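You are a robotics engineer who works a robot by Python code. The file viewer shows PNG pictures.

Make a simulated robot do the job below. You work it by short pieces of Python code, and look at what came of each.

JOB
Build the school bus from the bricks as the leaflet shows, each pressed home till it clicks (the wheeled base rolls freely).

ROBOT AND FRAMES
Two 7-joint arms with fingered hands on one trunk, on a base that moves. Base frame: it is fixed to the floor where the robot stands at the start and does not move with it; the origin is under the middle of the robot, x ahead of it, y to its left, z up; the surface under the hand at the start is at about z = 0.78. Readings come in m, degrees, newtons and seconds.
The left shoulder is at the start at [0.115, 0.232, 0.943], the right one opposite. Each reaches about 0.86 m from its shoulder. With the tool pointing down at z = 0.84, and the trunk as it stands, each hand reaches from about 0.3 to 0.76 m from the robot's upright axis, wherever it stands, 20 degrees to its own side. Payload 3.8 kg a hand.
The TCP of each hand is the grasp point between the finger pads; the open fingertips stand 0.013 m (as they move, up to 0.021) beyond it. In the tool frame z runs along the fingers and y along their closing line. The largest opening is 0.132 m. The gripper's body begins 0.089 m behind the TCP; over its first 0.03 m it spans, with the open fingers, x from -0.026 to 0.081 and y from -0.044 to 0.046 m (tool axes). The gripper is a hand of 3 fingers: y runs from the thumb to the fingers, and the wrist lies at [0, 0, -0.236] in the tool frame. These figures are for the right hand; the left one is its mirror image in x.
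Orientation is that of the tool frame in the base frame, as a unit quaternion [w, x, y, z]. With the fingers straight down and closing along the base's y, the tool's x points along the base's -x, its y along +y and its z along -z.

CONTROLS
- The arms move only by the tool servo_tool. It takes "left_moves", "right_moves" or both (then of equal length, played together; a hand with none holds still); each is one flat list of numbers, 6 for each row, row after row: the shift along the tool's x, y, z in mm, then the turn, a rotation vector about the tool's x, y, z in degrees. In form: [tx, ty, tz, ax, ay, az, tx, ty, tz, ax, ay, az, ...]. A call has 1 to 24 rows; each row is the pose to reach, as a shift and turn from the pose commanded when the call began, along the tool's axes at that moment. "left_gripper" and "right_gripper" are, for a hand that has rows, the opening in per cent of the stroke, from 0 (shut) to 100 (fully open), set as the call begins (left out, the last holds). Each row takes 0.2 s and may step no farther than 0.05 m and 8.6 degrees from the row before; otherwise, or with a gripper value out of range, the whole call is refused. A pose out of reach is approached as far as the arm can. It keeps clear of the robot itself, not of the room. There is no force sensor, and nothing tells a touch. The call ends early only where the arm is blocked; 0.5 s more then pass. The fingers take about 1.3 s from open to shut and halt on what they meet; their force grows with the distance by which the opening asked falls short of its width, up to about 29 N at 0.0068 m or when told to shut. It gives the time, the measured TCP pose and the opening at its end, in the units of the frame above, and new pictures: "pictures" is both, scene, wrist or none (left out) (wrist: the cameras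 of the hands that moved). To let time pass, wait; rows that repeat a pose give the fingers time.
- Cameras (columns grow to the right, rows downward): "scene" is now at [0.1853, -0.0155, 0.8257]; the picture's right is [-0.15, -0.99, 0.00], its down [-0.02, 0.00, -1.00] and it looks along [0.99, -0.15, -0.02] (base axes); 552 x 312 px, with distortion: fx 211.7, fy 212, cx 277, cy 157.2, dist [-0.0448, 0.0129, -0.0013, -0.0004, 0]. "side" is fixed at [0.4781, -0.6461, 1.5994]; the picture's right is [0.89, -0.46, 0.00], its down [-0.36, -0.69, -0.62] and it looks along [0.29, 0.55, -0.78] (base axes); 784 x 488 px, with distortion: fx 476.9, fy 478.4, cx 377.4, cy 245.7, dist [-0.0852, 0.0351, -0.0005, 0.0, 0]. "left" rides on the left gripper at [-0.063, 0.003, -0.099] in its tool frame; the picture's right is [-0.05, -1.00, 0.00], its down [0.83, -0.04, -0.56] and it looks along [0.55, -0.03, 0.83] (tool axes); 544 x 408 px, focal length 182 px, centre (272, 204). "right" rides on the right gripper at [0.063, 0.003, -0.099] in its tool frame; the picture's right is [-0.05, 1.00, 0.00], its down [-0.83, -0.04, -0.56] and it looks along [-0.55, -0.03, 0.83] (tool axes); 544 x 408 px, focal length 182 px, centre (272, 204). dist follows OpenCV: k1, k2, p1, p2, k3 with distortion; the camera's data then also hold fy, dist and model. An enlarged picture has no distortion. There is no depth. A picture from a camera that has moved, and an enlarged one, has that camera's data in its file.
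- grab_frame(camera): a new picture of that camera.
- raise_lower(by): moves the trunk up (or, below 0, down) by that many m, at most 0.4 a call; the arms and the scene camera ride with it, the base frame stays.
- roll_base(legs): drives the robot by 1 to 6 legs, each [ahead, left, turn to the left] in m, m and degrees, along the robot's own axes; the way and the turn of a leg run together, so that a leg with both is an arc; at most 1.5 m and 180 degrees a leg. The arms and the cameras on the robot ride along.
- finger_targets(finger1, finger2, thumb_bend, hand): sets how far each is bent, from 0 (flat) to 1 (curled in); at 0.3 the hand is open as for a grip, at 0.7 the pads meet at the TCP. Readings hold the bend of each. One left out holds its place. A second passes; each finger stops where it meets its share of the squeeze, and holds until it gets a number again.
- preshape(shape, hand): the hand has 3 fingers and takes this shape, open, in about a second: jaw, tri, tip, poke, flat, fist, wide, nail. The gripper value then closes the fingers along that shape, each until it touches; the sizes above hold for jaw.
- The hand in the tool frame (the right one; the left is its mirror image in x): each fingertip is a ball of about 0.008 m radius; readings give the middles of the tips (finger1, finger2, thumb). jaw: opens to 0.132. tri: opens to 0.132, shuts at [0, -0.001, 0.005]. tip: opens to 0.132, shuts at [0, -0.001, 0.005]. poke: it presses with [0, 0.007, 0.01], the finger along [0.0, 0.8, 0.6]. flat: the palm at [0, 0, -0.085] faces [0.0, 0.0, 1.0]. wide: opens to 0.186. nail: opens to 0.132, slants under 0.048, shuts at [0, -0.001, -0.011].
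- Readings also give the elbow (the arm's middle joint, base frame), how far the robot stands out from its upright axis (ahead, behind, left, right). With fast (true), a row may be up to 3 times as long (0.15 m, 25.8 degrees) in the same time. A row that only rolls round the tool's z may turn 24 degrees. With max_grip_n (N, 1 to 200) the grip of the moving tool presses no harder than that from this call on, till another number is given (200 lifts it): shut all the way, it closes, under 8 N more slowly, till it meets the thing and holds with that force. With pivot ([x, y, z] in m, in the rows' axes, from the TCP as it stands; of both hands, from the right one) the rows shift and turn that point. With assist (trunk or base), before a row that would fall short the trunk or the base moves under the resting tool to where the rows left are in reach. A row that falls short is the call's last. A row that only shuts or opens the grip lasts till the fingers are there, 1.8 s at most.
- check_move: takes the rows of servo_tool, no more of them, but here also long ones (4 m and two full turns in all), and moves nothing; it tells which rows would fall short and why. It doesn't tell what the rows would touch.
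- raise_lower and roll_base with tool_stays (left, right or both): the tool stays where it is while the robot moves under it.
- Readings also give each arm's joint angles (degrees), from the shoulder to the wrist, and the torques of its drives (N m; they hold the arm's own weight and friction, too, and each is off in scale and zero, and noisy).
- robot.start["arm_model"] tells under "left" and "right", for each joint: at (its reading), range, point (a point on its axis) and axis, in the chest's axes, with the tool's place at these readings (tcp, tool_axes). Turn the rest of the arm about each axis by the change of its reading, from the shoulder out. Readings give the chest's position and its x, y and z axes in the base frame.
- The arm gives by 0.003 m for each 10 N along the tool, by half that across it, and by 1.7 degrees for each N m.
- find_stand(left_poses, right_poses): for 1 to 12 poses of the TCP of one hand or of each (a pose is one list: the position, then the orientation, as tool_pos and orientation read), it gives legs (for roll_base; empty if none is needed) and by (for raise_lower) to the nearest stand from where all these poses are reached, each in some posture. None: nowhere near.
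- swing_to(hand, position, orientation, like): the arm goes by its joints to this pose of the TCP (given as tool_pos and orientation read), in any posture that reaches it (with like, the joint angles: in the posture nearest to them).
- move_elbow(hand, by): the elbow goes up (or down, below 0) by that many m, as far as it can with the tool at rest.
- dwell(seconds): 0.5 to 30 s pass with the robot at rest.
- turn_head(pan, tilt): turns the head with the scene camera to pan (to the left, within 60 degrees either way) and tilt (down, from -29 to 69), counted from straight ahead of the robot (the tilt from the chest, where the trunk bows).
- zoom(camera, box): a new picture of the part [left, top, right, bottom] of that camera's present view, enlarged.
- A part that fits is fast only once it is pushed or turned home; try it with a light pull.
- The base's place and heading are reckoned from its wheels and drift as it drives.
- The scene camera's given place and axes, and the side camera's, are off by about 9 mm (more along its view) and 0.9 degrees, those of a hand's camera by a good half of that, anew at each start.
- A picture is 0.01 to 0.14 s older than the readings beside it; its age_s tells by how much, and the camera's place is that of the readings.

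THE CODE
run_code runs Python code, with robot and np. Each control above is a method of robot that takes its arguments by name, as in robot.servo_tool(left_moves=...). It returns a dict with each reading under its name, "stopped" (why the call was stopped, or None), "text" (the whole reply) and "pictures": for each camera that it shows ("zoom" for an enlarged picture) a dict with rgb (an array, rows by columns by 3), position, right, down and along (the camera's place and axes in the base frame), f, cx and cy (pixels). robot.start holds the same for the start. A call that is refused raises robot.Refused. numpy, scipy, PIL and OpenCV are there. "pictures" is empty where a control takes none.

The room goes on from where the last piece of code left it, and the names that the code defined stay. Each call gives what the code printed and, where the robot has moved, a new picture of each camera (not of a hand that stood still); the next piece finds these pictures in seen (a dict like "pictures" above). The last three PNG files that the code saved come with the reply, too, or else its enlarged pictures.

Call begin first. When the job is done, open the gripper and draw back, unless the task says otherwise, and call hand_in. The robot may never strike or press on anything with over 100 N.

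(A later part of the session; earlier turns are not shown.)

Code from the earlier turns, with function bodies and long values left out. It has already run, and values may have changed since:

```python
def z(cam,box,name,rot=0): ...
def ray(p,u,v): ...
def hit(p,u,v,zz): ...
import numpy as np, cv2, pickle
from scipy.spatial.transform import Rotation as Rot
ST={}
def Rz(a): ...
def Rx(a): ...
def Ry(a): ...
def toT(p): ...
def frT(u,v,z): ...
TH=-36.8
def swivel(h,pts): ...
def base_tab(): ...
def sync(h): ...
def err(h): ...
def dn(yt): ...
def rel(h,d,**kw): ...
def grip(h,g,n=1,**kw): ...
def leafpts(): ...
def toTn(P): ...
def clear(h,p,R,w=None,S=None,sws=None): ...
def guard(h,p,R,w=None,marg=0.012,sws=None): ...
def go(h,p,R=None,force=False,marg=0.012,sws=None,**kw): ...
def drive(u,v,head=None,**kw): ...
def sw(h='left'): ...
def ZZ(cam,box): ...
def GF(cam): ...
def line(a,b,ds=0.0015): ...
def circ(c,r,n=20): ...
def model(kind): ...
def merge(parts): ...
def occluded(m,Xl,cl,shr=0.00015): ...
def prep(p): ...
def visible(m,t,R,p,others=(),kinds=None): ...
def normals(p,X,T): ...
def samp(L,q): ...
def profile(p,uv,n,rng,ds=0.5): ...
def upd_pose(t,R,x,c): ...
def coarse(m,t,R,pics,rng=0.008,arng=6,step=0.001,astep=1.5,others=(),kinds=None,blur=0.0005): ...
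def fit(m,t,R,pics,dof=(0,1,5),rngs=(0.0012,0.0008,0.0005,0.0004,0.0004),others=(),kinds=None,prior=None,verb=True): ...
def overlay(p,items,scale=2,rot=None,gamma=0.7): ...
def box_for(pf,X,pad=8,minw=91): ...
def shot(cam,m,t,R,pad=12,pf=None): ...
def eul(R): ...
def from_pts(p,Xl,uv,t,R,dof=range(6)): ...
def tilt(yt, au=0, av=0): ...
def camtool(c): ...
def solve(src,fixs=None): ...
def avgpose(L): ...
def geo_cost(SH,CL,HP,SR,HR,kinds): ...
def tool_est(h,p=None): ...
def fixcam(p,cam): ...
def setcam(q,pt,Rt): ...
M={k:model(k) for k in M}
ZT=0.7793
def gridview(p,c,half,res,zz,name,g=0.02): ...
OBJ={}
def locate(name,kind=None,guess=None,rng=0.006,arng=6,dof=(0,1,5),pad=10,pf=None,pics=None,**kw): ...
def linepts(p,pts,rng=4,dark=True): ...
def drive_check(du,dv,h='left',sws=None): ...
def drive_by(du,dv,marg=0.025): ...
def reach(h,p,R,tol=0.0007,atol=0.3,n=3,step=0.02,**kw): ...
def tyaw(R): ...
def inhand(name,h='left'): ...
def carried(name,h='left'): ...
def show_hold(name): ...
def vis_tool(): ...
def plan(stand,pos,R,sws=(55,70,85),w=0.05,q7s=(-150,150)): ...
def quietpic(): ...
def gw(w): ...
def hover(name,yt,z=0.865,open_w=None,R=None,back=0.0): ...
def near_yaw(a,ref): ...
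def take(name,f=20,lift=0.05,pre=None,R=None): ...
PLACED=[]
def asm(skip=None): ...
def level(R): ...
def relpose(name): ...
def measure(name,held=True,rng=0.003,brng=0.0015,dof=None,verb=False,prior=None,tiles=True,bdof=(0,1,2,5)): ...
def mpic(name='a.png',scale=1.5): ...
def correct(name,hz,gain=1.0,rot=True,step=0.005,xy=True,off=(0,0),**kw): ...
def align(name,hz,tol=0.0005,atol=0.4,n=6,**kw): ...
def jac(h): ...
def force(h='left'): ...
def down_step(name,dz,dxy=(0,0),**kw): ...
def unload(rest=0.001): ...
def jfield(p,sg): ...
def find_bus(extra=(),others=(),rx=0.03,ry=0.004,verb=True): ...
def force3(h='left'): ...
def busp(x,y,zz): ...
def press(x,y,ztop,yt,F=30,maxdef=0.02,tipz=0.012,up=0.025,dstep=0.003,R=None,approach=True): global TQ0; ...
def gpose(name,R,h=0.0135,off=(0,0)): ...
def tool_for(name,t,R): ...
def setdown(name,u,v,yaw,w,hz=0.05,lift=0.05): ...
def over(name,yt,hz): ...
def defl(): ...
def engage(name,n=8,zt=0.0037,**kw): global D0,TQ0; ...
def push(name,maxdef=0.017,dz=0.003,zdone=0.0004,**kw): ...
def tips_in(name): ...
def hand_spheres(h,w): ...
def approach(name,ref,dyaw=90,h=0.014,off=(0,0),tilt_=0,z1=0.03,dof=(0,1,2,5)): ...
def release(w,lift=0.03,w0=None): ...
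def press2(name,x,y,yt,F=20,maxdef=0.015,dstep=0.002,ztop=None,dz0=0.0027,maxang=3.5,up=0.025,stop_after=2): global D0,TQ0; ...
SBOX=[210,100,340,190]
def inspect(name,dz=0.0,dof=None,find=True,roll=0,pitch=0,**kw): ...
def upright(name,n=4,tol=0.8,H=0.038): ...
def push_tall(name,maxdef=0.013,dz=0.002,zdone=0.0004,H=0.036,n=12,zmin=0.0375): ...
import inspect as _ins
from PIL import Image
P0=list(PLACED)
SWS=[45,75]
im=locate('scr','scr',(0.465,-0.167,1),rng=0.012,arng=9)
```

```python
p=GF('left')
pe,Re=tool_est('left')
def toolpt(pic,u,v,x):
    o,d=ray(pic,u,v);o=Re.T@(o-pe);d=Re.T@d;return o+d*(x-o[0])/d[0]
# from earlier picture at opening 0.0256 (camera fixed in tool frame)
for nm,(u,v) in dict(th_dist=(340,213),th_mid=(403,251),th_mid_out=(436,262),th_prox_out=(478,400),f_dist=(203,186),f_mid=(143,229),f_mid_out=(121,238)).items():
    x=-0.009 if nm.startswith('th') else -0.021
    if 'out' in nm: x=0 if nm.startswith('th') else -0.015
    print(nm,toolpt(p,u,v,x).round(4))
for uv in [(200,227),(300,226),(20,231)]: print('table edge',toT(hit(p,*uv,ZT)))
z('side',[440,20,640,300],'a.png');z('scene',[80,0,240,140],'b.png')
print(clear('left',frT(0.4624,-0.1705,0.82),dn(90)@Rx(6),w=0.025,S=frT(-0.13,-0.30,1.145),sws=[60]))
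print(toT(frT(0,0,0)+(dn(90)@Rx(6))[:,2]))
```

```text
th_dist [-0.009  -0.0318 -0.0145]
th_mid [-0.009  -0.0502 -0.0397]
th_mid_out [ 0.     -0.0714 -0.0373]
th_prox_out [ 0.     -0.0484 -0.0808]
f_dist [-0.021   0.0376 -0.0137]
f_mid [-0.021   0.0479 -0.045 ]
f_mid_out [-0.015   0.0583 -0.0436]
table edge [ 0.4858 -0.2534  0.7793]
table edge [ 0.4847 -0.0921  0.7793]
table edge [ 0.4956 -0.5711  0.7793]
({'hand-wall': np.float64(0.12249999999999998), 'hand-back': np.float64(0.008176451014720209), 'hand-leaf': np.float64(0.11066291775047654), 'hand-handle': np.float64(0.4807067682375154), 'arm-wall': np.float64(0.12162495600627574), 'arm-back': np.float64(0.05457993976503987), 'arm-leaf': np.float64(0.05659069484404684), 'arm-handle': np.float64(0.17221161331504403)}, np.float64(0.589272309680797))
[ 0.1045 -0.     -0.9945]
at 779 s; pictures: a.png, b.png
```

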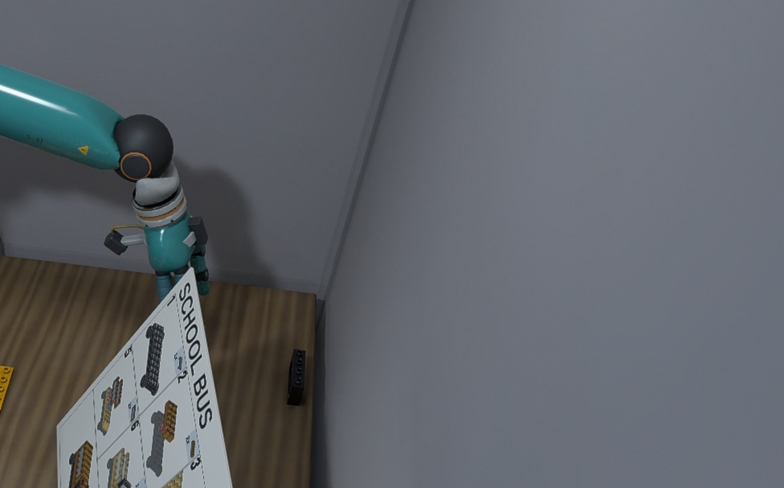

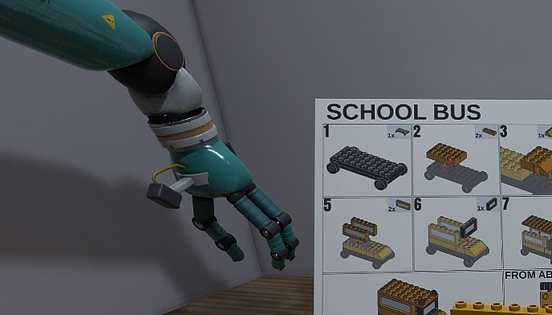

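```python
st=base_tab();print(st)
RL=dn(0.8)@Ry(-60)
print('tool z in table',toT(frT(0,0,0)+RL[:,2]),'tool x',toT(frT(0,0,0)+RL[:,0]))
for s_ in [tuple(st),(st[0]+0.025,st[1]+0.015,st[2])]:
    plan(s_,(0.458,-0.1705,0.805),RL,sws=(45,60,75),w=0.085,q7s=(-90,0))
    plan(s_,(0.458,-0.1705,0.85),RL,sws=(45,60,75),w=0.085,q7s=(-90,0))
    plan(s_,(0.36,-0.14,0.86),RL,sws=(45,60,75),w=0.085,q7s=(-90,0))
    plan(s_,(0.27,-0.13,0.805),RL,sws=(45,60,75),w=0.085,q7s=(-90,0))
    plan(s_,(0.27,-0.13,0.82),dn(90),sws=(45,60,75),w=0.03,q7s=(0,))
print(drive_check(0.025,0.015))
```

```text
(np.float64(-0.4172), np.float64(-0.5814), -24.400000000000006)
tool z in table [ 0.8659  0.0121 -0.5   ] tool x [-0.5   -0.007 -0.866]
   (np.float64(-0.4172), np.float64(-0.5814), -24.400000000000006) (0.458, -0.1705, 0.805) sw 44 e 0.0 d 0.588 [ 69.  81. -94.  50. -56.  -7. -90.] {'hand-back': 0.033, 'hand-leaf': 0.045}
   (np.float64(-0.4172), np.float64(-0.5814), -24.400000000000006) (0.458, -0.1705, 0.805) sw 59 e 0.0 d 0.588 [  57.   80.  -69.   50.   12.   -3. -172.] {'hand-back': 0.033, 'hand-leaf': 0.045}
   (np.float64(-0.4172), np.float64(-0.5814), -24.400000000000006) (0.458, -0.1705, 0.805) sw 75 e 0.0 d 0.589 [  47.   76.  -47.   49. -120.    8.  -52.] {'hand-back': 0.033, 'hand-leaf': 0.045}
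   (np.float64(-0.4172), np.float64(-0.5814), -24.400000000000006) (0.458, -0.1705, 0.85) sw 44 e 0.0 d 0.574 [  77.   87. -100.   57.  -34.   -5. -111.] {'hand-back': 0.033}
   (np.float64(-0.4172), np.float64(-0.5814), -24.400000000000006) (0.458, -0.1705, 0.85) sw 59 e 0.0 d 0.575 [  60.   86.  -70.   57. -139.    6.  -19.] {'hand-back': 0.033}
   (np.float64(-0.4172), np.float64(-0.5814), -24.400000000000006) (0.458, -0.1705, 0.85) sw 75 e 0.0 d 0.576 [  47.   82.  -44.   56. -120.   12.  -50.] {'hand-back': 0.033}
   (np.float64(-0.4172), np.float64(-0.5814), -24.400000000000006) (0.36, -0.14, 0.86) sw 45 e 0.0 d 0.502 [  41.  104.  -65.   84.  -25.  -15. -124.] {}
   (np.float64(-0.4172), np.float64(-0.5814), -24.400000000000006) (0.36, -0.14, 0.86) sw 59 e 0.9 d 0.508 [   6.   96.  -19.   82.    6.  -13. -166.] {}
   (np.float64(-0.4172), np.float64(-0.5814), -24.400000000000006) (0.36, -0.14, 0.86) sw 75 e 0.0 d 0.509 [   1.   87.   -2.   81. -148.   17.  -25.] {'arm-handle': 0.017}
   (np.float64(-0.4172), np.float64(-0.5814), -24.400000000000006) (0.27, -0.13, 0.805) sw 44 e 0.0 d 0.466 [ -19.   97.  -10.   94.  -35.  -25. -123.] {'arm-handle': 0.03}
   (np.float64(-0.4172), np.float64(-0.5814), -24.400000000000006) (0.27, -0.13, 0.805) sw 57 e 2.5 d 0.467 [ -22.   89.    1.   94.  -23.  -21. -144.] {'arm-wall': 0.041, 'arm-handle': 0.014}
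   (np.float64(-0.4172), np.float64(-0.5814), -24.400000000000006) (0.27, -0.13, 0.805) sw 69 e 5.1 d 0.467 [ -20.   80.    8.   94.   -5.  -18. -172.] {'arm-wall': 0.035, 'arm-handle': -0.009}
   (np.float64(-0.4172), np.float64(-0.5814), -24.400000000000006) (0.27, -0.13, 0.82) sw 45 e 0.0 d 0.590 [  90.   90. -110.   48.  -50.   66.   -8.] {}
   (np.float64(-0.4172), np.float64(-0.5814), -24.400000000000006) (0.27, -0.13, 0.82) sw 60 e 0.0 d 0.590 [ 72.  91. -78.  48. -65.  72.  -4.] {}
   (np.float64(-0.4172), np.float64(-0.5814), -24.400000000000006) (0.27, -0.13, 0.82) sw 75 e 0.0 d 0.591 [ 56.  88. -50.  48. -79.  78.  -2.] {}
   (np.float64(-0.3922), np.float64(-0.5664), -24.400000000000006) (0.458, -0.1705, 0.805) sw 44 e 0.0 d 0.561 [  69.   86.  -94.   63.  -28.  -13. -119.] {'hand-back': 0.033, 'hand-leaf': 0.045}
   (np.float64(-0.3922), np.float64(-0.5664), -24.400000000000006) (0.458, -0.1705, 0.805) sw 59 e 0.0 d 0.561 [  51.   84.  -64.   62.    1.  -11. -160.] {'hand-back': 0.033, 'hand-leaf': 0.045}
   (np.float64(-0.3922), np.float64(-0.5664), -24.400000000000006) (0.458, -0.1705, 0.805) sw 75 e 0.0 d 0.563 [  39.   80.  -40.   62. -152.   13.  -20.] {'hand-back': 0.033, 'hand-leaf': 0.045}
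   (np.float64(-0.3922), np.float64(-0.5664), -24.400000000000006) (0.458, -0.1705, 0.85) sw 59 e 14.2 d 0.547 [  55.   90.  -66.   68. -164.   12.    7.] {'hand-back': 0.033}
   (np.float64(-0.3922), np.float64(-0.5664), -24.400000000000006) (0.458, -0.1705, 0.85) sw 60 e 0.0 d 0.547 [  54.   90.  -64.   68. -162.   12.    5.] {'hand-back': 0.033}
   (np.float64(-0.3922), np.float64(-0.5664), -24.400000000000006) (0.458, -0.1705, 0.85) sw 75 e 0.0 d 0.549 [  38.   85.  -36.   67. -142.   16.  -28.] {'hand-back': 0.033}
   (np.float64(-0.3922), np.float64(-0.5664), -24.400000000000006) (0.36, -0.14, 0.86) sw 44 e 0.3 d 0.478 [  17.  106.  -41.   91.  -19.  -20. -130.] {}
   (np.float64(-0.3922), np.float64(-0.5664), -24.400000000000006) (0.36, -0.14, 0.86) sw 51 e 8.5 d 0.482 [  -2.  102.  -17.   90.   -9.  -19. -145.] {}
   (np.float64(-0.3922), np.float64(-0.5664), -24.400000000000006) (0.36, -0.14, 0.86) sw 74 e 0.0 d 0.483 [  -8.   86.    6.   89. -157.   21.  -16.] {'arm-wall': 0.036, 'arm-handle': 0.003}
   (np.float64(-0.3922), np.float64(-0.5664), -24.400000000000006) (0.27, -0.13, 0.805) sw 39 e 5.2 d 0.443 [ -28.  101.   -6.  101.  -35.  -32. -120.] {'arm-wall': 0.044, 'arm-handle': 0.032}
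   (np.float64(-0.3922), np.float64(-0.5664), -24.400000000000006) (0.27, -0.13, 0.805) sw 45 e 14.5 d 0.443 [ -30.   96.   -1.  100.  -32.  -29. -128.] {'arm-wall': 0.034, 'arm-handle': 0.021}
   (np.float64(-0.3922), np.float64(-0.5664), -24.400000000000006) (0.27, -0.13, 0.805) sw 54 e 21.0 d 0.443 [ -29.   90.    4.  100.  -26.  -26. -141.] {'arm-wall': 0.024, 'arm-handle': 0.007}
   (np.float64(-0.3922), np.float64(-0.5664), -24.400000000000006) (0.27, -0.13, 0.82) sw 45 e 0.0 d 0.562 [  99.   96. -119.   62.  -53.   61.   -1.] {}
   (np.float64(-0.3922), np.float64(-0.5664), -24.400000000000006) (0.27, -0.13, 0.82) sw 60 e 0.0 d 0.561 [ 65.  97. -71.  62. -68.  69.   4.] {}
   (np.float64(-0.3922), np.float64(-0.5664), -24.400000000000006) (0.27, -0.13, 0.82) sw 74 e 0.0 d 0.564 [ 42.  92. -36.  61. -81.  77.   6.] {}
{'hand-leaf': 0.075}
at 779 s; pictures: none, as the robot has not moved
```

```python
RL=dn(0.8)@Ry(-35)
for du,dv in [(0.04,0.025),(0.055,0.03)]:
    s_=(st[0]+du,st[1]+dv,st[2])
    plan(s_,(0.460,-0.1705,0.808),RL,sws=(45,60,75),w=0.085,q7s=(-90,))
    plan(s_,(0.460,-0.1705,0.86),RL,sws=(45,60,75),w=0.085,q7s=(-90,))
    print(drive_check(du,dv))
print('home')
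s_=tuple(st)
plan(s_,(0.39,-0.19,0.87),RL,sws=(45,60,75),w=0.085,q7s=(-90,))
plan(s_,(0.30,-0.14,0.88),dn(0.8)@Ry(-15),sws=(45,60,75),w=0.085,q7s=(-90,))
plan(s_,(0.108,-0.59,0.86),dn(-89.3)@Ry(-35),sws=(65,80,95),w=0.085,q7s=(-90,))
```

```text
(np.float64(-0.37720000000000004), np.float64(-0.5564), -24.400000000000006) (0.46, -0.1705, 0.808) sw 44 e 0.0 d 0.586 [  87.   83. -107.   51.  -55.   25.  -86.] {'hand-back': 0.029, 'hand-leaf': 0.036, 'arm-leaf': 0.03}
   (np.float64(-0.37720000000000004), np.float64(-0.5564), -24.400000000000006) (0.46, -0.1705, 0.808) sw 60 e 0.0 d 0.586 [ 73.  83. -81.  51. -74.  31. -80.] {'hand-back': 0.029, 'hand-leaf': 0.036, 'arm-leaf': 0.032}
   (np.float64(-0.37720000000000004), np.float64(-0.5564), -24.400000000000006) (0.46, -0.1705, 0.808) sw 74 e 0.0 d 0.586 [ 60.  81. -56.  51. -89.  38. -78.] {'hand-back': 0.029, 'hand-leaf': 0.036, 'arm-leaf': 0.033}
   (np.float64(-0.37720000000000004), np.float64(-0.5564), -24.400000000000006) (0.46, -0.1705, 0.86) sw 44 e 0.0 d 0.577 [  99.   87. -118.   55.  -55.   28.  -85.] {'hand-back': 0.029, 'hand-leaf': 0.037, 'arm-leaf': 0.033}
   (np.float64(-0.37720000000000004), np.float64(-0.5564), -24.400000000000006) (0.46, -0.1705, 0.86) sw 60 e 0.0 d 0.577 [ 82.  89. -87.  55. -74.  35. -78.] {'hand-back': 0.029, 'hand-leaf': 0.037, 'arm-leaf': 0.034}
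   (np.float64(-0.37720000000000004), np.float64(-0.5564), -24.400000000000006) (0.46, -0.1705, 0.86) sw 75 e 0.0 d 0.577 [ 65.  86. -57.  55. -88.  43. -76.] {'hand-back': 0.029, 'hand-leaf': 0.037, 'arm-leaf': 0.035}
{'hand-leaf': 0.075}
   (np.float64(-0.3622), np.float64(-0.5514), -24.400000000000006) (0.46, -0.1705, 0.808) sw 45 e 0.0 d 0.570 [  89.   86. -109.   58.  -63.   23.  -78.] {'hand-back': 0.029, 'hand-leaf': 0.036, 'arm-leaf': 0.032}
   (np.float64(-0.3622), np.float64(-0.5514), -24.400000000000006) (0.46, -0.1705, 0.808) sw 59 e 0.0 d 0.570 [ 71.  87. -79.  59. -81.  30. -72.] {'hand-back': 0.029, 'hand-leaf': 0.036, 'arm-leaf': 0.034}
   (np.float64(-0.3622), np.float64(-0.5514), -24.400000000000006) (0.46, -0.1705, 0.808) sw 74 e 0.0 d 0.571 [ 55.  84. -51.  58. -94.  38. -72.] {'hand-back': 0.029, 'hand-leaf': 0.036, 'arm-leaf': 0.035}
   (np.float64(-0.3622), np.float64(-0.5514), -24.400000000000006) (0.46, -0.1705, 0.86) sw 44 e 0.0 d 0.562 [ 104.   90. -122.   62.  -62.   26.  -78.] {'hand-back': 0.029, 'hand-leaf': 0.037, 'arm-leaf': 0.035}
   (np.float64(-0.3622), np.float64(-0.5514), -24.400000000000006) (0.46, -0.1705, 0.86) sw 59 e 0.0 d 0.561 [ 80.  92. -86.  63. -79.  34. -72.] {'hand-back': 0.029, 'hand-leaf': 0.037, 'arm-leaf': 0.036}
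   (np.float64(-0.3622), np.float64(-0.5514), -24.400000000000006) (0.46, -0.1705, 0.86) sw 74 e 0.0 d 0.562 [ 59.  89. -52.  62. -92.  42. -71.] {'hand-back': 0.029, 'hand-leaf': 0.037, 'arm-leaf': 0.037}
{'hand-leaf': 0.075}
home
   (np.float64(-0.4172), np.float64(-0.5814), -24.400000000000006) (0.39, -0.19, 0.87) sw 44 e 0.0 d 0.551 [ 109.   93. -127.   67.  -63.   25.  -77.] {'hand-leaf': 0.017}
   (np.float64(-0.4172), np.float64(-0.5814), -24.400000000000006) (0.39, -0.19, 0.87) sw 59 e 0.0 d 0.550 [ 79.  96. -84.  67. -80.  34. -71.] {'hand-leaf': 0.017}
   (np.float64(-0.4172), np.float64(-0.5814), -24.400000000000006) (0.39, -0.19, 0.87) sw 74 e 0.0 d 0.552 [ 52.  92. -45.  66. -93.  43. -70.] {'hand-leaf': 0.017}
   (np.float64(-0.4172), np.float64(-0.5814), -24.400000000000006) (0.3, -0.14, 0.88) sw 45 e 0.0 d 0.556 [ 126.   98. -144.   64.  -51.   49.  -91.] {}
   (np.float64(-0.4172), np.float64(-0.5814), -24.400000000000006) (0.3, -0.14, 0.88) sw 59 e 0.0 d 0.553 [ 80. 102. -85.  66. -67.  57. -85.] {}
   (np.float64(-0.4172), np.float64(-0.5814), -24.400000000000006) (0.3, -0.14, 0.88) sw 75 e 0.0 d 0.557 [ 41.  97. -32.  64. -80.  66. -82.] {}
   (np.float64(-0.4172), np.float64(-0.5814), -24.400000000000006) (0.108, -0.59, 0.86) sw 65 e 0.0 d 0.370 [ 103.   89. -102.  118.  -72.   29. -118.] {}
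   (np.float64(-0.4172), np.float64(-0.5814), -24.400000000000006) (0.108, -0.59, 0.86) sw 80 e 0.0 d 0.372 [  69.   87.  -59.  118.  -82.   43. -113.] {}
   (np.float64(-0.4172), np.float64(-0.5814), -24.400000000000006) (0.108, -0.59, 0.86) sw 95 e 0.0 d 0.376 [  50.   78.  -33.  117.  -89.   57. -112.] {}
at 779 s; pictures: none, as the robot has not moved
```

```python
go('left',frT(0.26,-0.13,0.89),dn(130),sws=SWS,grip=gw(0.05))
go('left',frT(0.26,-0.13,0.89),dn(40)@Ry(-5),sws=SWS)
go('left',frT(0.37,-0.15,0.87),RL,sws=SWS,hold=1)
print(sw())
drive_by(0.05,0.025)
print(base_tab(),sw())
go('left',frT(0.44,-0.16,0.865),RL,sws=SWS,hold=2,grip=gw(0.085))
im=locate('scr',rng=0.012,arng=4.5);im.save('a.png')
```

```text
left at [ 0.2599 -0.1298  0.889 ] err [ 0.1  0.2 -1. ] [ 0.17 -0.16  0.04] elb [-0.04 -0.16  1.16] J [ 64  93 -57  52 -76  82  40]
left at [ 0.2618 -0.1286  0.8901] err [2.3 0.  0.1] [ 0.1  -0.16 -0.1 ] elb [-0.05 -0.15  1.17] J [ 63  98 -59  61 -77  76 -45]
left at [ 0.3711 -0.1494  0.8701] err [ 1.3 -0.2  0.1] [ 0.03 -0.28 -0.01] elb [-0.05 -0.15  1.15] J [ 54  96 -56  65 -81  37 -77]
65.7
drive clearances {'hand-back': 0.068, 'hand-leaf': 0.055}
base (np.float64(-0.3703), np.float64(-0.5552), -24.6)
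left [ 0.4196 -0.1246  0.8698] elb [-0.0057 -0.1203  1.1511]
(np.float64(-0.3703), np.float64(-0.5552), -24.6) 65.8
left at [ 0.4404 -0.1595  0.8657] err [0.6 0.2 0.7] [ 0.14 -0.16  0.15] elb [ 0.02 -0.13  1.13] J [ 59  91 -57  63 -89  40 -72]
fit scr n 273/333 med 0.43 inl 0.63 sd(mm,mrad) [0.03 0.03 1.33]
   scr [ 0.4626 -0.1701  0.7793] [0.59 0.   0.  ]
at 790 s; pictures: scene, right, left, side, a.png
```

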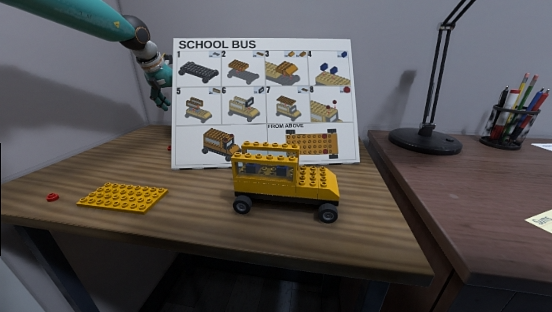

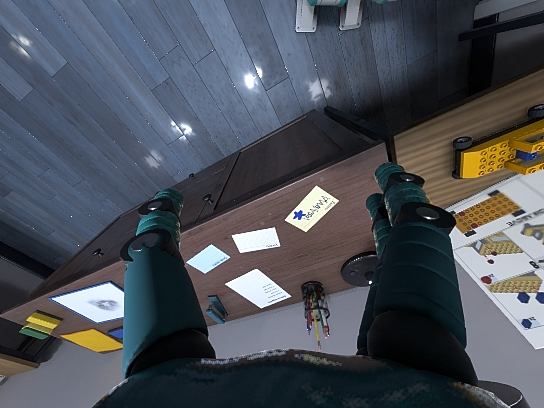

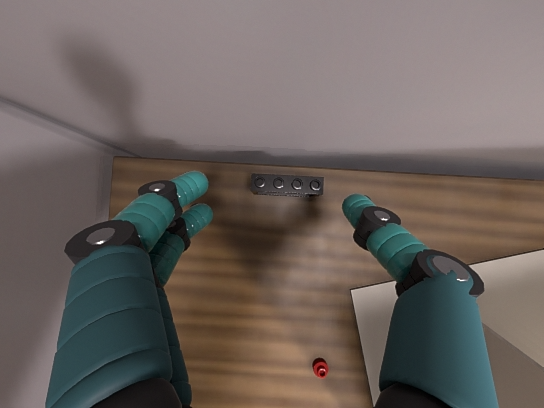

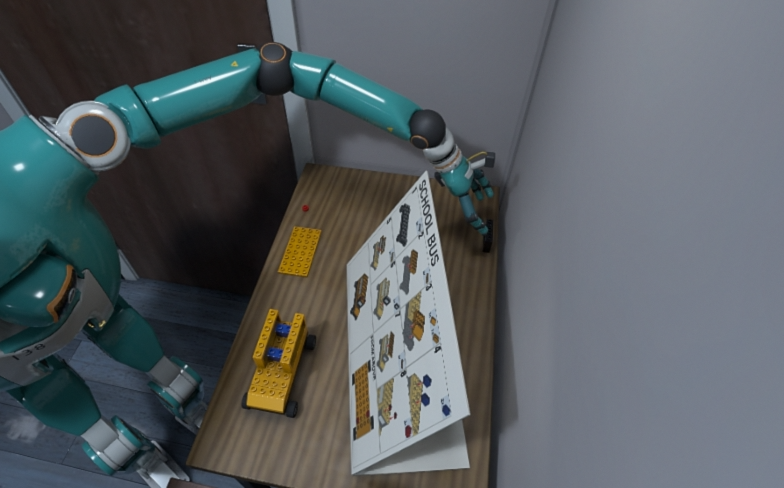

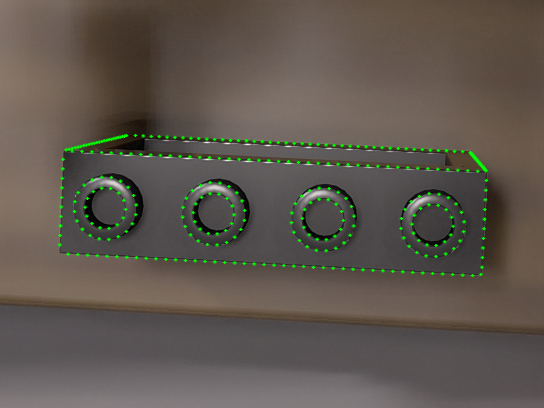

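```python
im=approach('scr',0,dyaw=0,h=0.025,tilt_=35,z1=0.03,dof=(0,1,2,5));im.save('a.png')
z('side',[440,130,560,270],'b.png')
```

```text
fit scr n 270/333 med 0.43 inl 0.66 sd(mm,mrad) [0.03 0.04 0.17 1.32]
   scr [ 0.4626 -0.1701  0.7792] [0.61 0.   0.  ]
left at [ 0.46   -0.1708  0.8391] off [-0.2 -0.7  0.7] 0.25 n 2 elb [ 0.04 -0.15  1.11] J [ 61  84 -57  55 -90  40 -75]
fit scr n 206/248 med 0.66 inl 0.43 sd(mm,mrad) [0.04 0.03 0.19 1.68]
   scr [ 0.463  -0.1708  0.7797] [0.62 0.   0.  ]
left at [ 0.4607 -0.171   0.8085] off [ 0.4 -0.4 -0.4] 0.24 n 3 elb [ 0.04 -0.16  1.09] J [ 60  81 -57  51 -90  38 -77]
fit scr n 218/246 med 0.56 inl 0.54 sd(mm,mrad) [0.03 0.03 0.13 1.4 ]
   scr [ 0.4629 -0.1709  0.7781] [0.75 0.   0.  ]
tips [array([10.8, 49.9, 33.1]), array([-9. , 49.7, 20.3]), array([ -0.6, -50.6,  26.5])] cmd-est [-2.   1.   0.9]
at 794 s; pictures: scene, left, side, a.png, b.png
```

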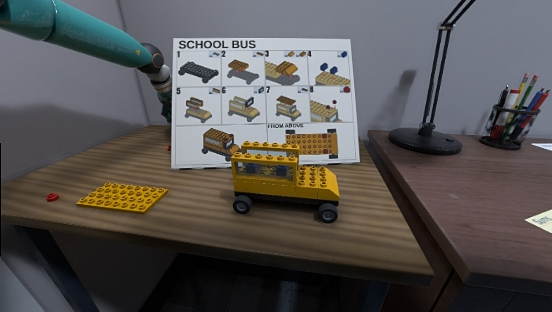

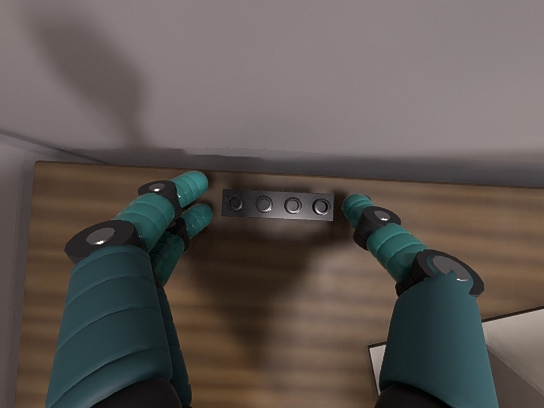

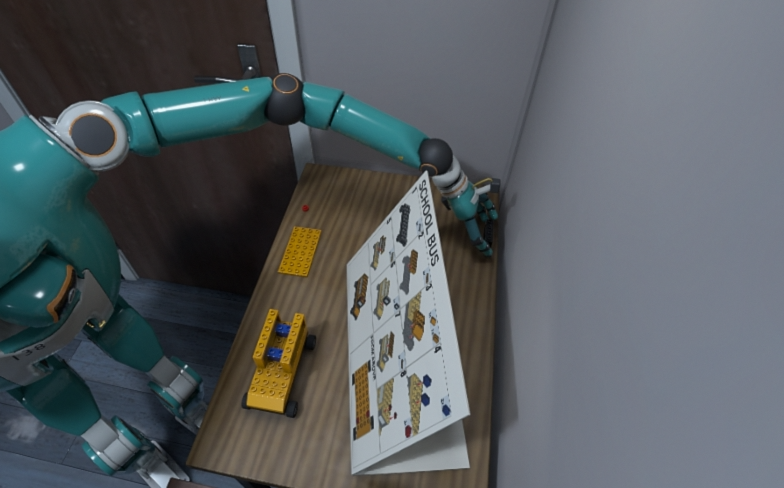

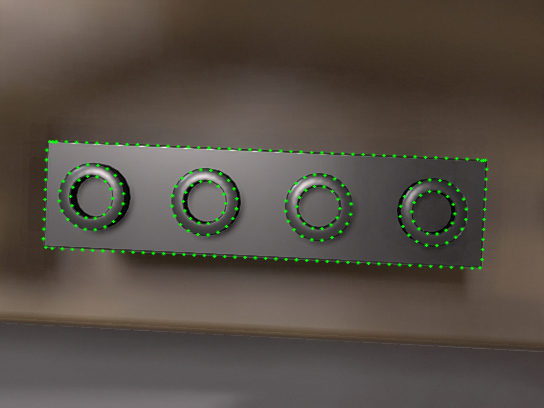

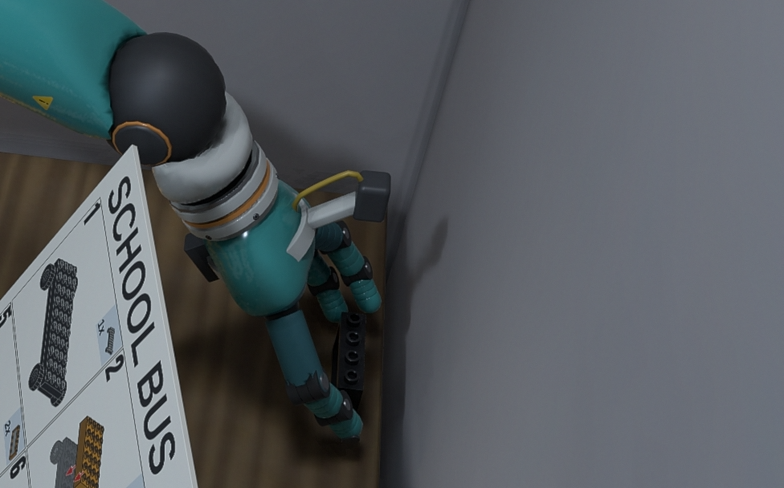

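```python
grip('left',gw(0.072))
grip('left',0,n=2,max_grip_n=7)
locate('scr',rng=0.002,arng=3,dof=range(6));tips_in('scr')
inhand('scr');show_hold('scr')
if 0.052<ST['left_width']<0.068:
    rel('left',[0,0,0.012],step=0.004,sws=SWS,quiet=True)
    go('left',frT(0.445,-0.165,0.85),sws=SWS,step=0.012,hold=2)
    carried('scr')
    im=locate('scr',rng=0.003,arng=4.5,dof=range(6));inhand('scr');show_hold('scr');im.save('a.png')
z('side',[440,130,560,270],'b.png')
```

```text
width 0.0711 tips [[-0.0125, 0.0441, 0.0044], [0.0117, 0.0439, 0.0049], [0.0002, -0.045, 0.0034]]
width 0.0591 tips [[-0.012, 0.0369, 0.0045], [0.012, 0.0381, 0.005], [0.0002, -0.0385, 0.0042]]
fit scr n 250/301 med 0.49 inl 0.51 sd(mm,mrad) [0.2  0.29 0.23 7.61 5.45 1.21]
   scr [ 0.4656 -0.1681  0.7771] [ 0.58 -5.12  3.42]
tips [array([10.2, 36.1, 31.6]), array([-10.4,  36.5,  19.2]), array([ -0.2, -39.6,  30.2])] cmd-est [-1.9  0.9  1. ]
   in hand scr [13.8  2.8 28.5] [-0.3  29.92  3.19]
left at [ 0.4448 -0.1654  0.849 ] err [-0.4 -0.2 -1. ] [-0.04 -0.34  0.04] elb [ 0.02 -0.14  1.12] J [ 59  88 -56  61 -90  39 -72]
fit scr n 241/299 med 0.54 inl 0.48 sd(mm,mrad) [0.23 0.33 0.27 8.57 6.14 1.44]
   scr [ 0.4503 -0.1622  0.8181] [ 0.86 -4.94  3.24]
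   in hand scr [14.1  2.5 28.3] [ 0.11 30.22  3.24]
at 799 s; pictures: scene, left, side, a.png, b.png
```

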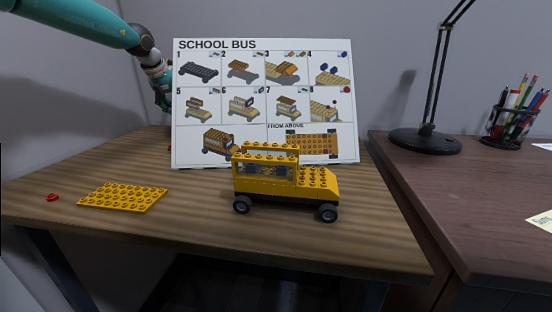

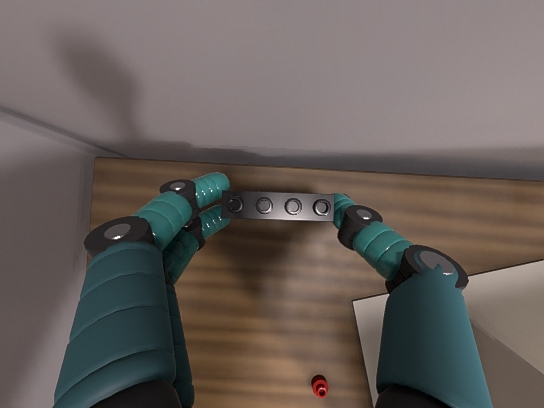

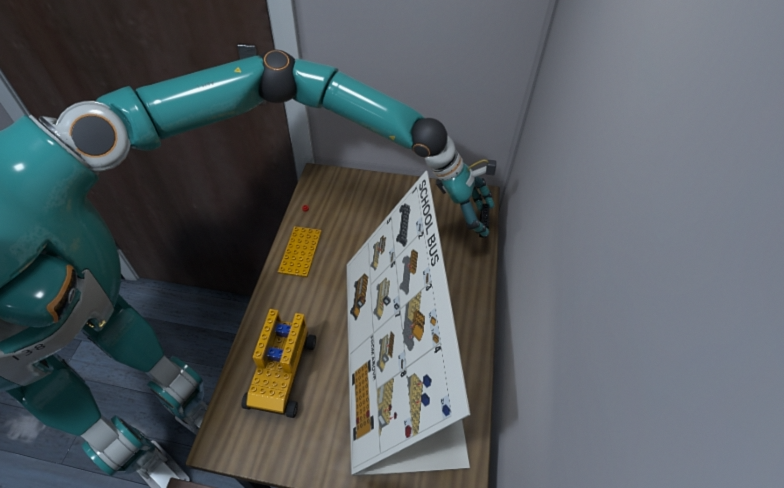

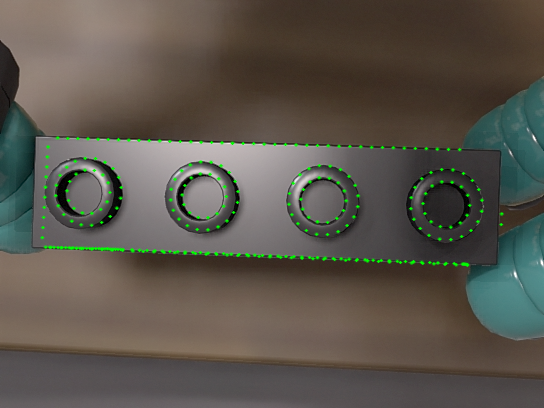

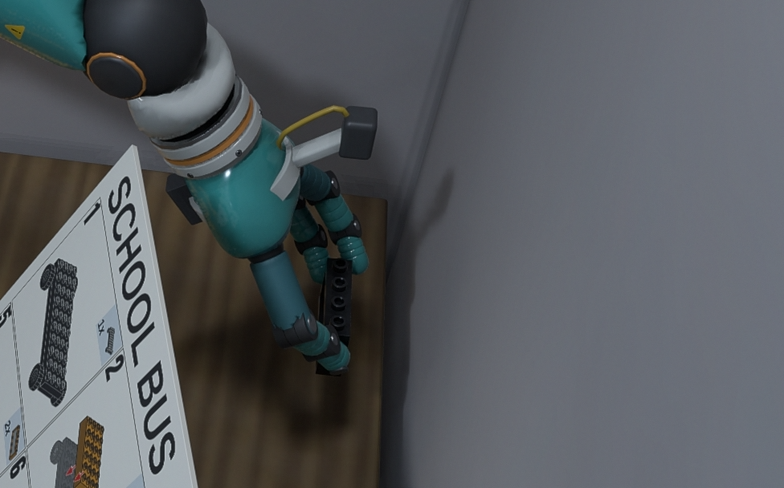

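```python
go('left',frT(0.42,-0.125,0.85),sws=SWS,step=0.012,hold=1)
grip('left',0,n=2,max_grip_n=18)
pe,Re=tool_est('left')
OBJ['scr']=('scr',pe+Re@np.array([0.0165,0.0003,0.0255]),Re@RL.T@Rz(TH+0.8))
im=locate('scr',rng=0.003,arng=3,dof=(0,1,2,5));inhand('scr');show_hold('scr');im.save('a.png')
drive_by(-0.05,-0.025)
go('left',frT(0.28,-0.14,0.91),dn(0)@Ry(-15),sws=SWS)
go('left',frT(0.15,-0.19,0.94),dn(-10)@Ry(-5),sws=[45,80])
go('left',frT(0.09,-0.30,0.94),dn(-30),sws=[50,90])
SWS=[55,95]
go('left',frT(0.10,-0.45,0.95),dn(-70)@Ry(-10),sws=SWS)
print(sw())
go('left',frT(0.108,-0.58,0.93),dn(-89.3)@Ry(-35),sws=SWS,hold=2)
carried('scr');print(sw())
find_bus(others=[(M['scr'],)+OBJ['scr'][1:]])
z('scene',SBOX,'b.png')
```

```text
left at [ 0.4205 -0.1254  0.8511] err [ 0.2 -0.6  1.1] [-0.11 -0.21 -0.  ] elb [ 0.   -0.12  1.14] J [ 52  94 -55  64 -82  35 -77]
width 0.0495 tips [[-0.0124, 0.0234, 0.0041], [0.0124, 0.0395, 0.0043], [0.0005, -0.0321, 0.0032]]
fit scr n 47/189 med 0.65 inl 0.13 sd(mm,mrad) [0.08 0.08 0.4  3.95]
   scr [ 0.4199 -0.1272  0.8195] [ 5.34 -0.04 -0.03]
   in hand scr [19.  -1.6 25.3] [ 5.62 34.87  3.22]
drive clearances {'hand-back': 0.068, 'hand-leaf': 0.054}
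base (np.float64(-0.4172), np.float64(-0.5794), -24.5)
left [ 0.3699 -0.1505  0.8518] elb [-0.0457 -0.1456  1.1382]
left at [ 0.2809 -0.141   0.9086] err [ 0.2 -1.4 -1.4] [ 0.02 -0.02  0.01] elb [-0.07 -0.13  1.19] J [ 54 104 -52  70 -72  62 -82]
left at [ 0.1518 -0.1914  0.9403] err [ 0.6 -2.2  0.3] [ 0.29  0.25 -0.27] elb [-0.14 -0.13  1.28] J [ 50 125 -56  99 -61  62 -83]
left at [ 0.0877 -0.3009  0.9409] err [-2.4  0.6  0.9] [ 0.   0.  -0.2] elb [-0.14 -0.13  1.28] J [ 53 122 -46 118 -68  69 -77]
left at [ 0.0988 -0.4509  0.9479] err [-1.5  0.  -2.1] [-0.    0.01  0.15] elb [-0.05 -0.15  1.19] J [ 61  99 -35 122 -79  79 -92]
84.2
left at [ 0.1109 -0.5818  0.9294] err [ 1.3 -3.2 -0.6] [ 0.07  0.16 -0.07] elb [-0.02 -0.17  1.12] J [  57   84  -35  116  -79   59 -113]
92.6
  bus [ 0.1069 -0.5537  0.7986] -89.39 moved [ 1.2 -0.9 -0.3] score 0.62 next 0.37 inl 0.54
at 811 s; pictures: scene, right, left, side, a.png, b.png
```

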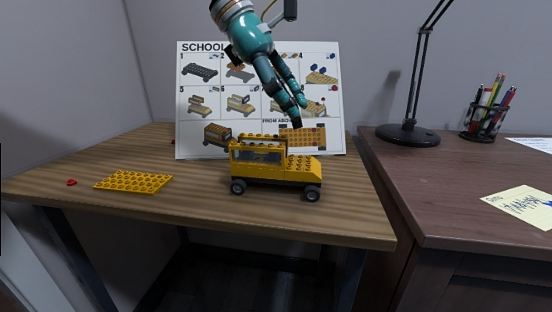

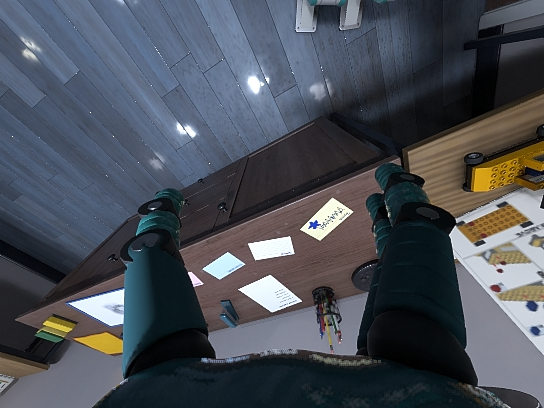

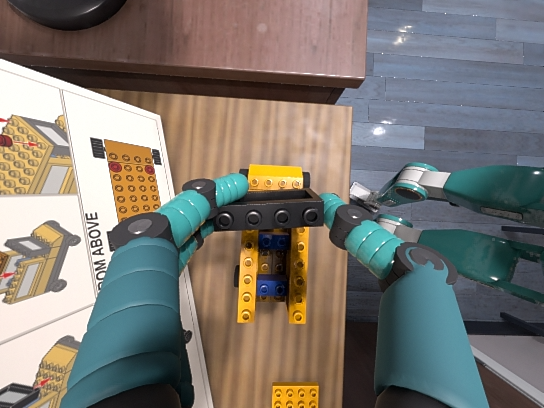

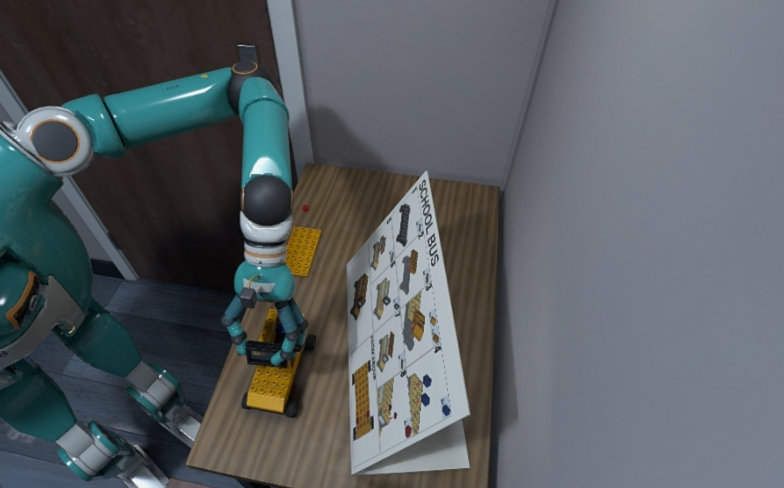

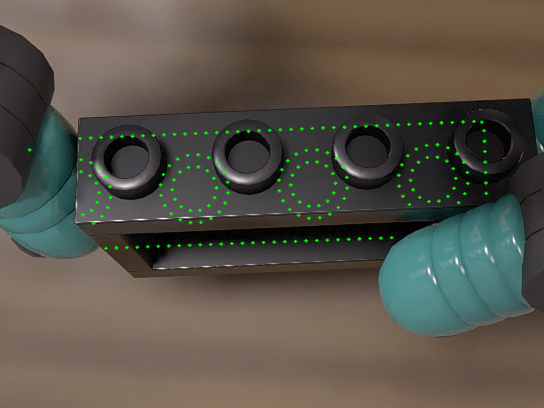

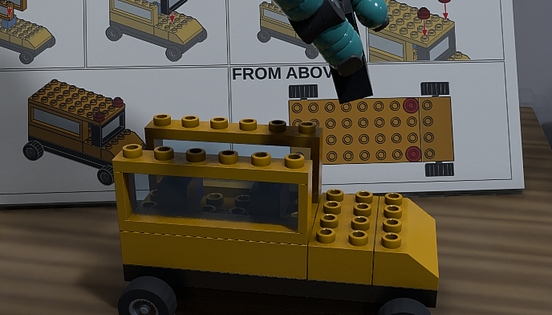

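```python
go('left',frT(0.10,-0.41,0.90),dn(-89.3)@Ry(-20),sws=[55,90],step=0.015,hold=2)
print(ST['left_width'],sw())
pz=ZZ('left',[190,150,350,270]);Image.fromarray(pz['rgb']).save('a.png')
print(pz.keys())
z('scene',[150,60,290,200],'b.png')
```

```text
left at [ 0.1022 -0.4077  0.8996] err [ 3.1  0.5 -0.4] [ 0.13 -0.01  0.21] elb [-0.1  -0.13  1.23] J [  38  111  -33  117  -64   53 -135]
0.0478 65.5
dict_keys(['position', 'right', 'down', 'along', 'f', 'cx', 'cy', 'age_s', 'rgb', 'cam', 'tool'])
at 814 s; pictures: scene, left, side, a.png, b.png
```

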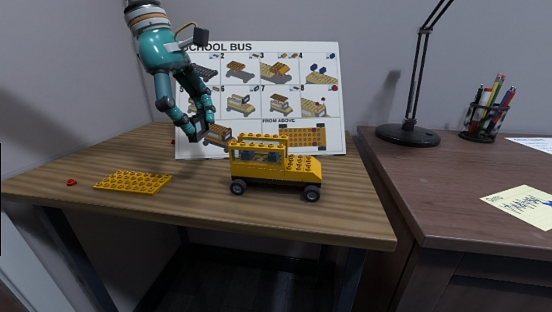

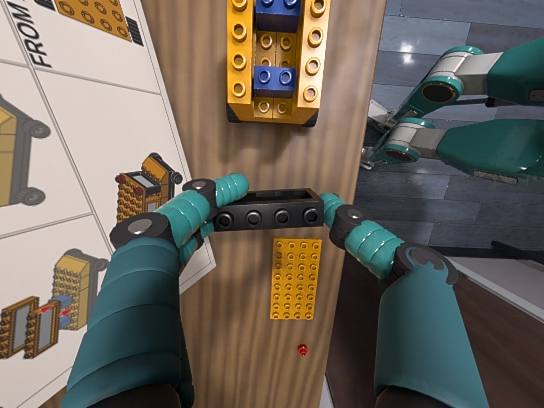

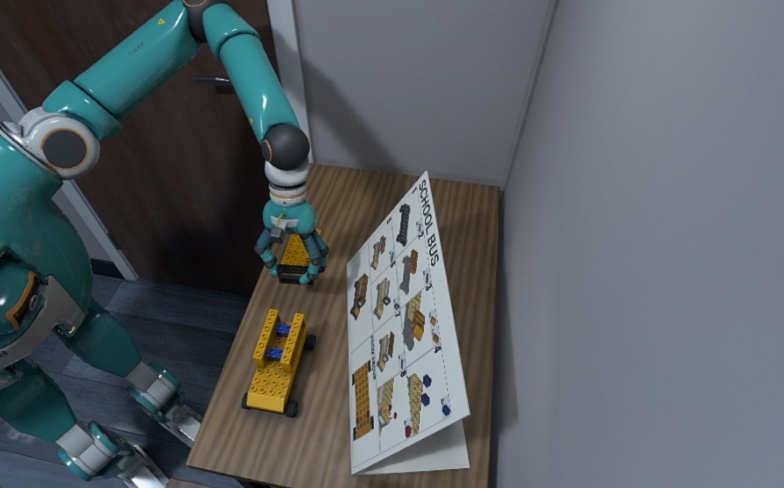

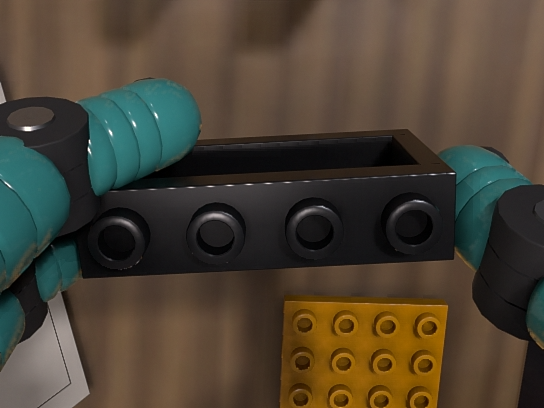

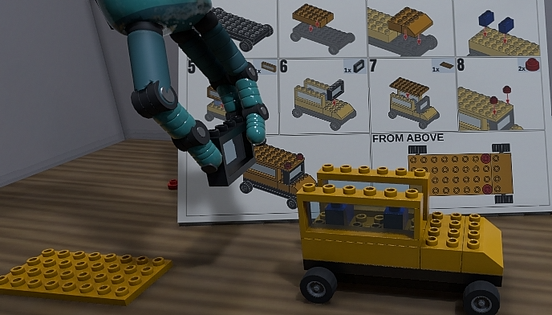

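```python
from scipy.optimize import least_squares
def pnp(pic,P,uv,t0,R0):
    P=np.array(P,float);uv=np.array(uv,float)
    def res(x):
        R=Rot.from_rotvec(x[3:]).as_matrix()@R0;W=t0+x[:3]+P@R.T;out=[]
        for w,q in zip(W,uv):
            o,d=ray(pic,*q);d=d/np.linalg.norm(d);e=(w-o);out+=list((e-d*(e@d))*1000)
        return out
    r=least_squares(res,np.zeros(6),x_scale=[.001]*3+[.02]*3);print('rms mm',np.sqrt(np.mean(r.fun**2)))
    return t0+r.x[:3],Rot.from_rotvec(r.x[3:]).as_matrix()@R0
carried('scr')
P=[(0,.024,.0424),(0,.008,.0424),(0,-.008,.0424),(0,-.024,.0424),(.0079,-.0319,.0384),(-.0079,-.0319,.0384),(-.0079,.0319,.0384),(.0079,-.0319,0)]
uv=[(119,240),(216,234),(314,229),(411,224),(455,173),(453,260),(83,277),(407,129)]
t,R=pnp(pz,P,uv,OBJ['scr'][1],Rz(TH-89));print(toT(t),eul(R))
OBJ['scr']=('scr',t,R)
im=locate('scr',rng=0.0005,arng=0,dof=range(6));inhand('scr');show_hold('scr');im.save('a.png');tips_in('scr')
```

```text
rms mm 0.1301140617284889
[ 0.1068 -0.407   0.8679] [-83.6   -1.37  -1.12]
fit scr n 237/269 med 0.44 inl 0.67 sd(mm,mrad) [0.09 0.09 0.16 2.17 2.79 1.74]
   scr [ 0.107  -0.4072  0.8692] [-83.38  -1.67  -0.98]
   in hand scr [11.6  5.1 27.6] [ 6.04 18.11  1.08]
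tips [array([16.5, 17.5, 29. ]), array([-4.2, 33.7, 21.2]), array([ -0.8, -37.1,  25.3])] cmd-est [-2.2  0.2  0.9]
at 814 s; pictures: a.png
```

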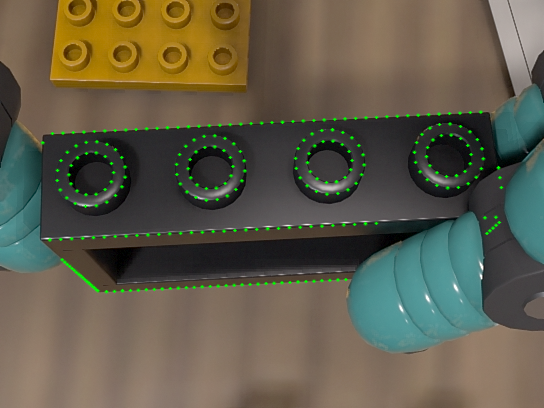

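```python
s_=tuple(base_tab())
plan(s_,(0.108,-0.593,0.875),dn(180.7),sws=(65,75,85,95),w=0.02,q7s=(150,))
plan(s_,(0.105,-0.405,0.822),dn(180.7),sws=(65,75,85,95),w=0.02,q7s=(150,))
Ro=Rz(TH-86);p,Rt=tool_for('scr',frT(0.105,-0.405,ZT),Ro)
go('left',p+[0,0,0.04],Rt,sws=[55,90],step=0.015,hold=2);carried('scr')
locate('scr',rng=0.001,arng=0,dof=range(6));inhand('scr');show_hold('scr')
p,Rt=tool_for('scr',frT(0.105,-0.405,ZT),Ro)
reach('left',p+[0,0,0.006],Rt,tol=0.0012,n=2,step=0.01);carried('scr')
z('scene',[160,130,240,210],'b.png')
```

```text
(np.float64(-0.4175), np.float64(-0.5795), -24.5) (0.108, -0.593, 0.875) sw 53 e 12.0 d 0.411 [ 131.   65. -122.  108.  -72.   57.  172.] {}
   (np.float64(-0.4175), np.float64(-0.5795), -24.5) (0.108, -0.593, 0.875) sw 53 e 22.0 d 0.411 [ 131.   65. -122.  108.  -72.   57.  172.] {}
   (np.float64(-0.4175), np.float64(-0.5795), -24.5) (0.108, -0.593, 0.875) sw 53 e 32.0 d 0.411 [ 131.   65. -122.  108.  -72.   57.  172.] {}
   (np.float64(-0.4175), np.float64(-0.5795), -24.5) (0.108, -0.593, 0.875) sw 53 e 42.0 d 0.411 [ 131.   65. -122.  108.  -72.   57.  172.] {}
   (np.float64(-0.4175), np.float64(-0.5795), -24.5) (0.105, -0.405, 0.822) sw 65 e 0.0 d 0.364 [ 98.  97. -98. 120. -90.  63. 158.] {}
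   (np.float64(-0.4175), np.float64(-0.5795), -24.5) (0.105, -0.405, 0.822) sw 74 e 0.0 d 0.366 [ 61.  95. -55. 119. -92.  72. 158.] {}
   (np.float64(-0.4175), np.float64(-0.5795), -24.5) (0.105, -0.405, 0.822) sw 84 e 0.1 d 0.370 [ 43.  89. -32. 118. -96.  81. 157.] {}
   (np.float64(-0.4175), np.float64(-0.5795), -24.5) (0.105, -0.405, 0.822) sw 93 e 1.3 d 0.372 [  36.   82.  -20.  118. -100.   89.  156.] {}
left at [ 0.1011 -0.4061  0.8488] err [ 2.1 -0.1 -0.2] [ 0.09 -0.17  0.41] elb [-0.08 -0.12  1.19] J [  36  104  -35  116  -74   53 -133]
fit scr n 238/273 med 0.37 inl 0.64 sd(mm,mrad) [0.08 0.09 0.15 2.13 2.57 1.59]
   scr [ 0.1071 -0.4041  0.8184] [-85.56   0.08   0.02]
   in hand scr [11.6  5.1 27.6] [ 6.13 18.03  1.06]
Traceback (most recent call last):
  File "code114", line 8, in <module>
    reach('left',p+[0,0,0.006],Rt,tol=0.0012,n=2,step=0.01);carried('scr')
    ~~~~~^^^^^^^^^^^^^^^^^^^^^^^^^^^^^^^^^^^^^^^^^^^^^^^^^^
RuntimeError: guard: {'arm-handle': np.float64(0.019)}
at 815 s; pictures: scene, left, side, 1925_zoom.png
```

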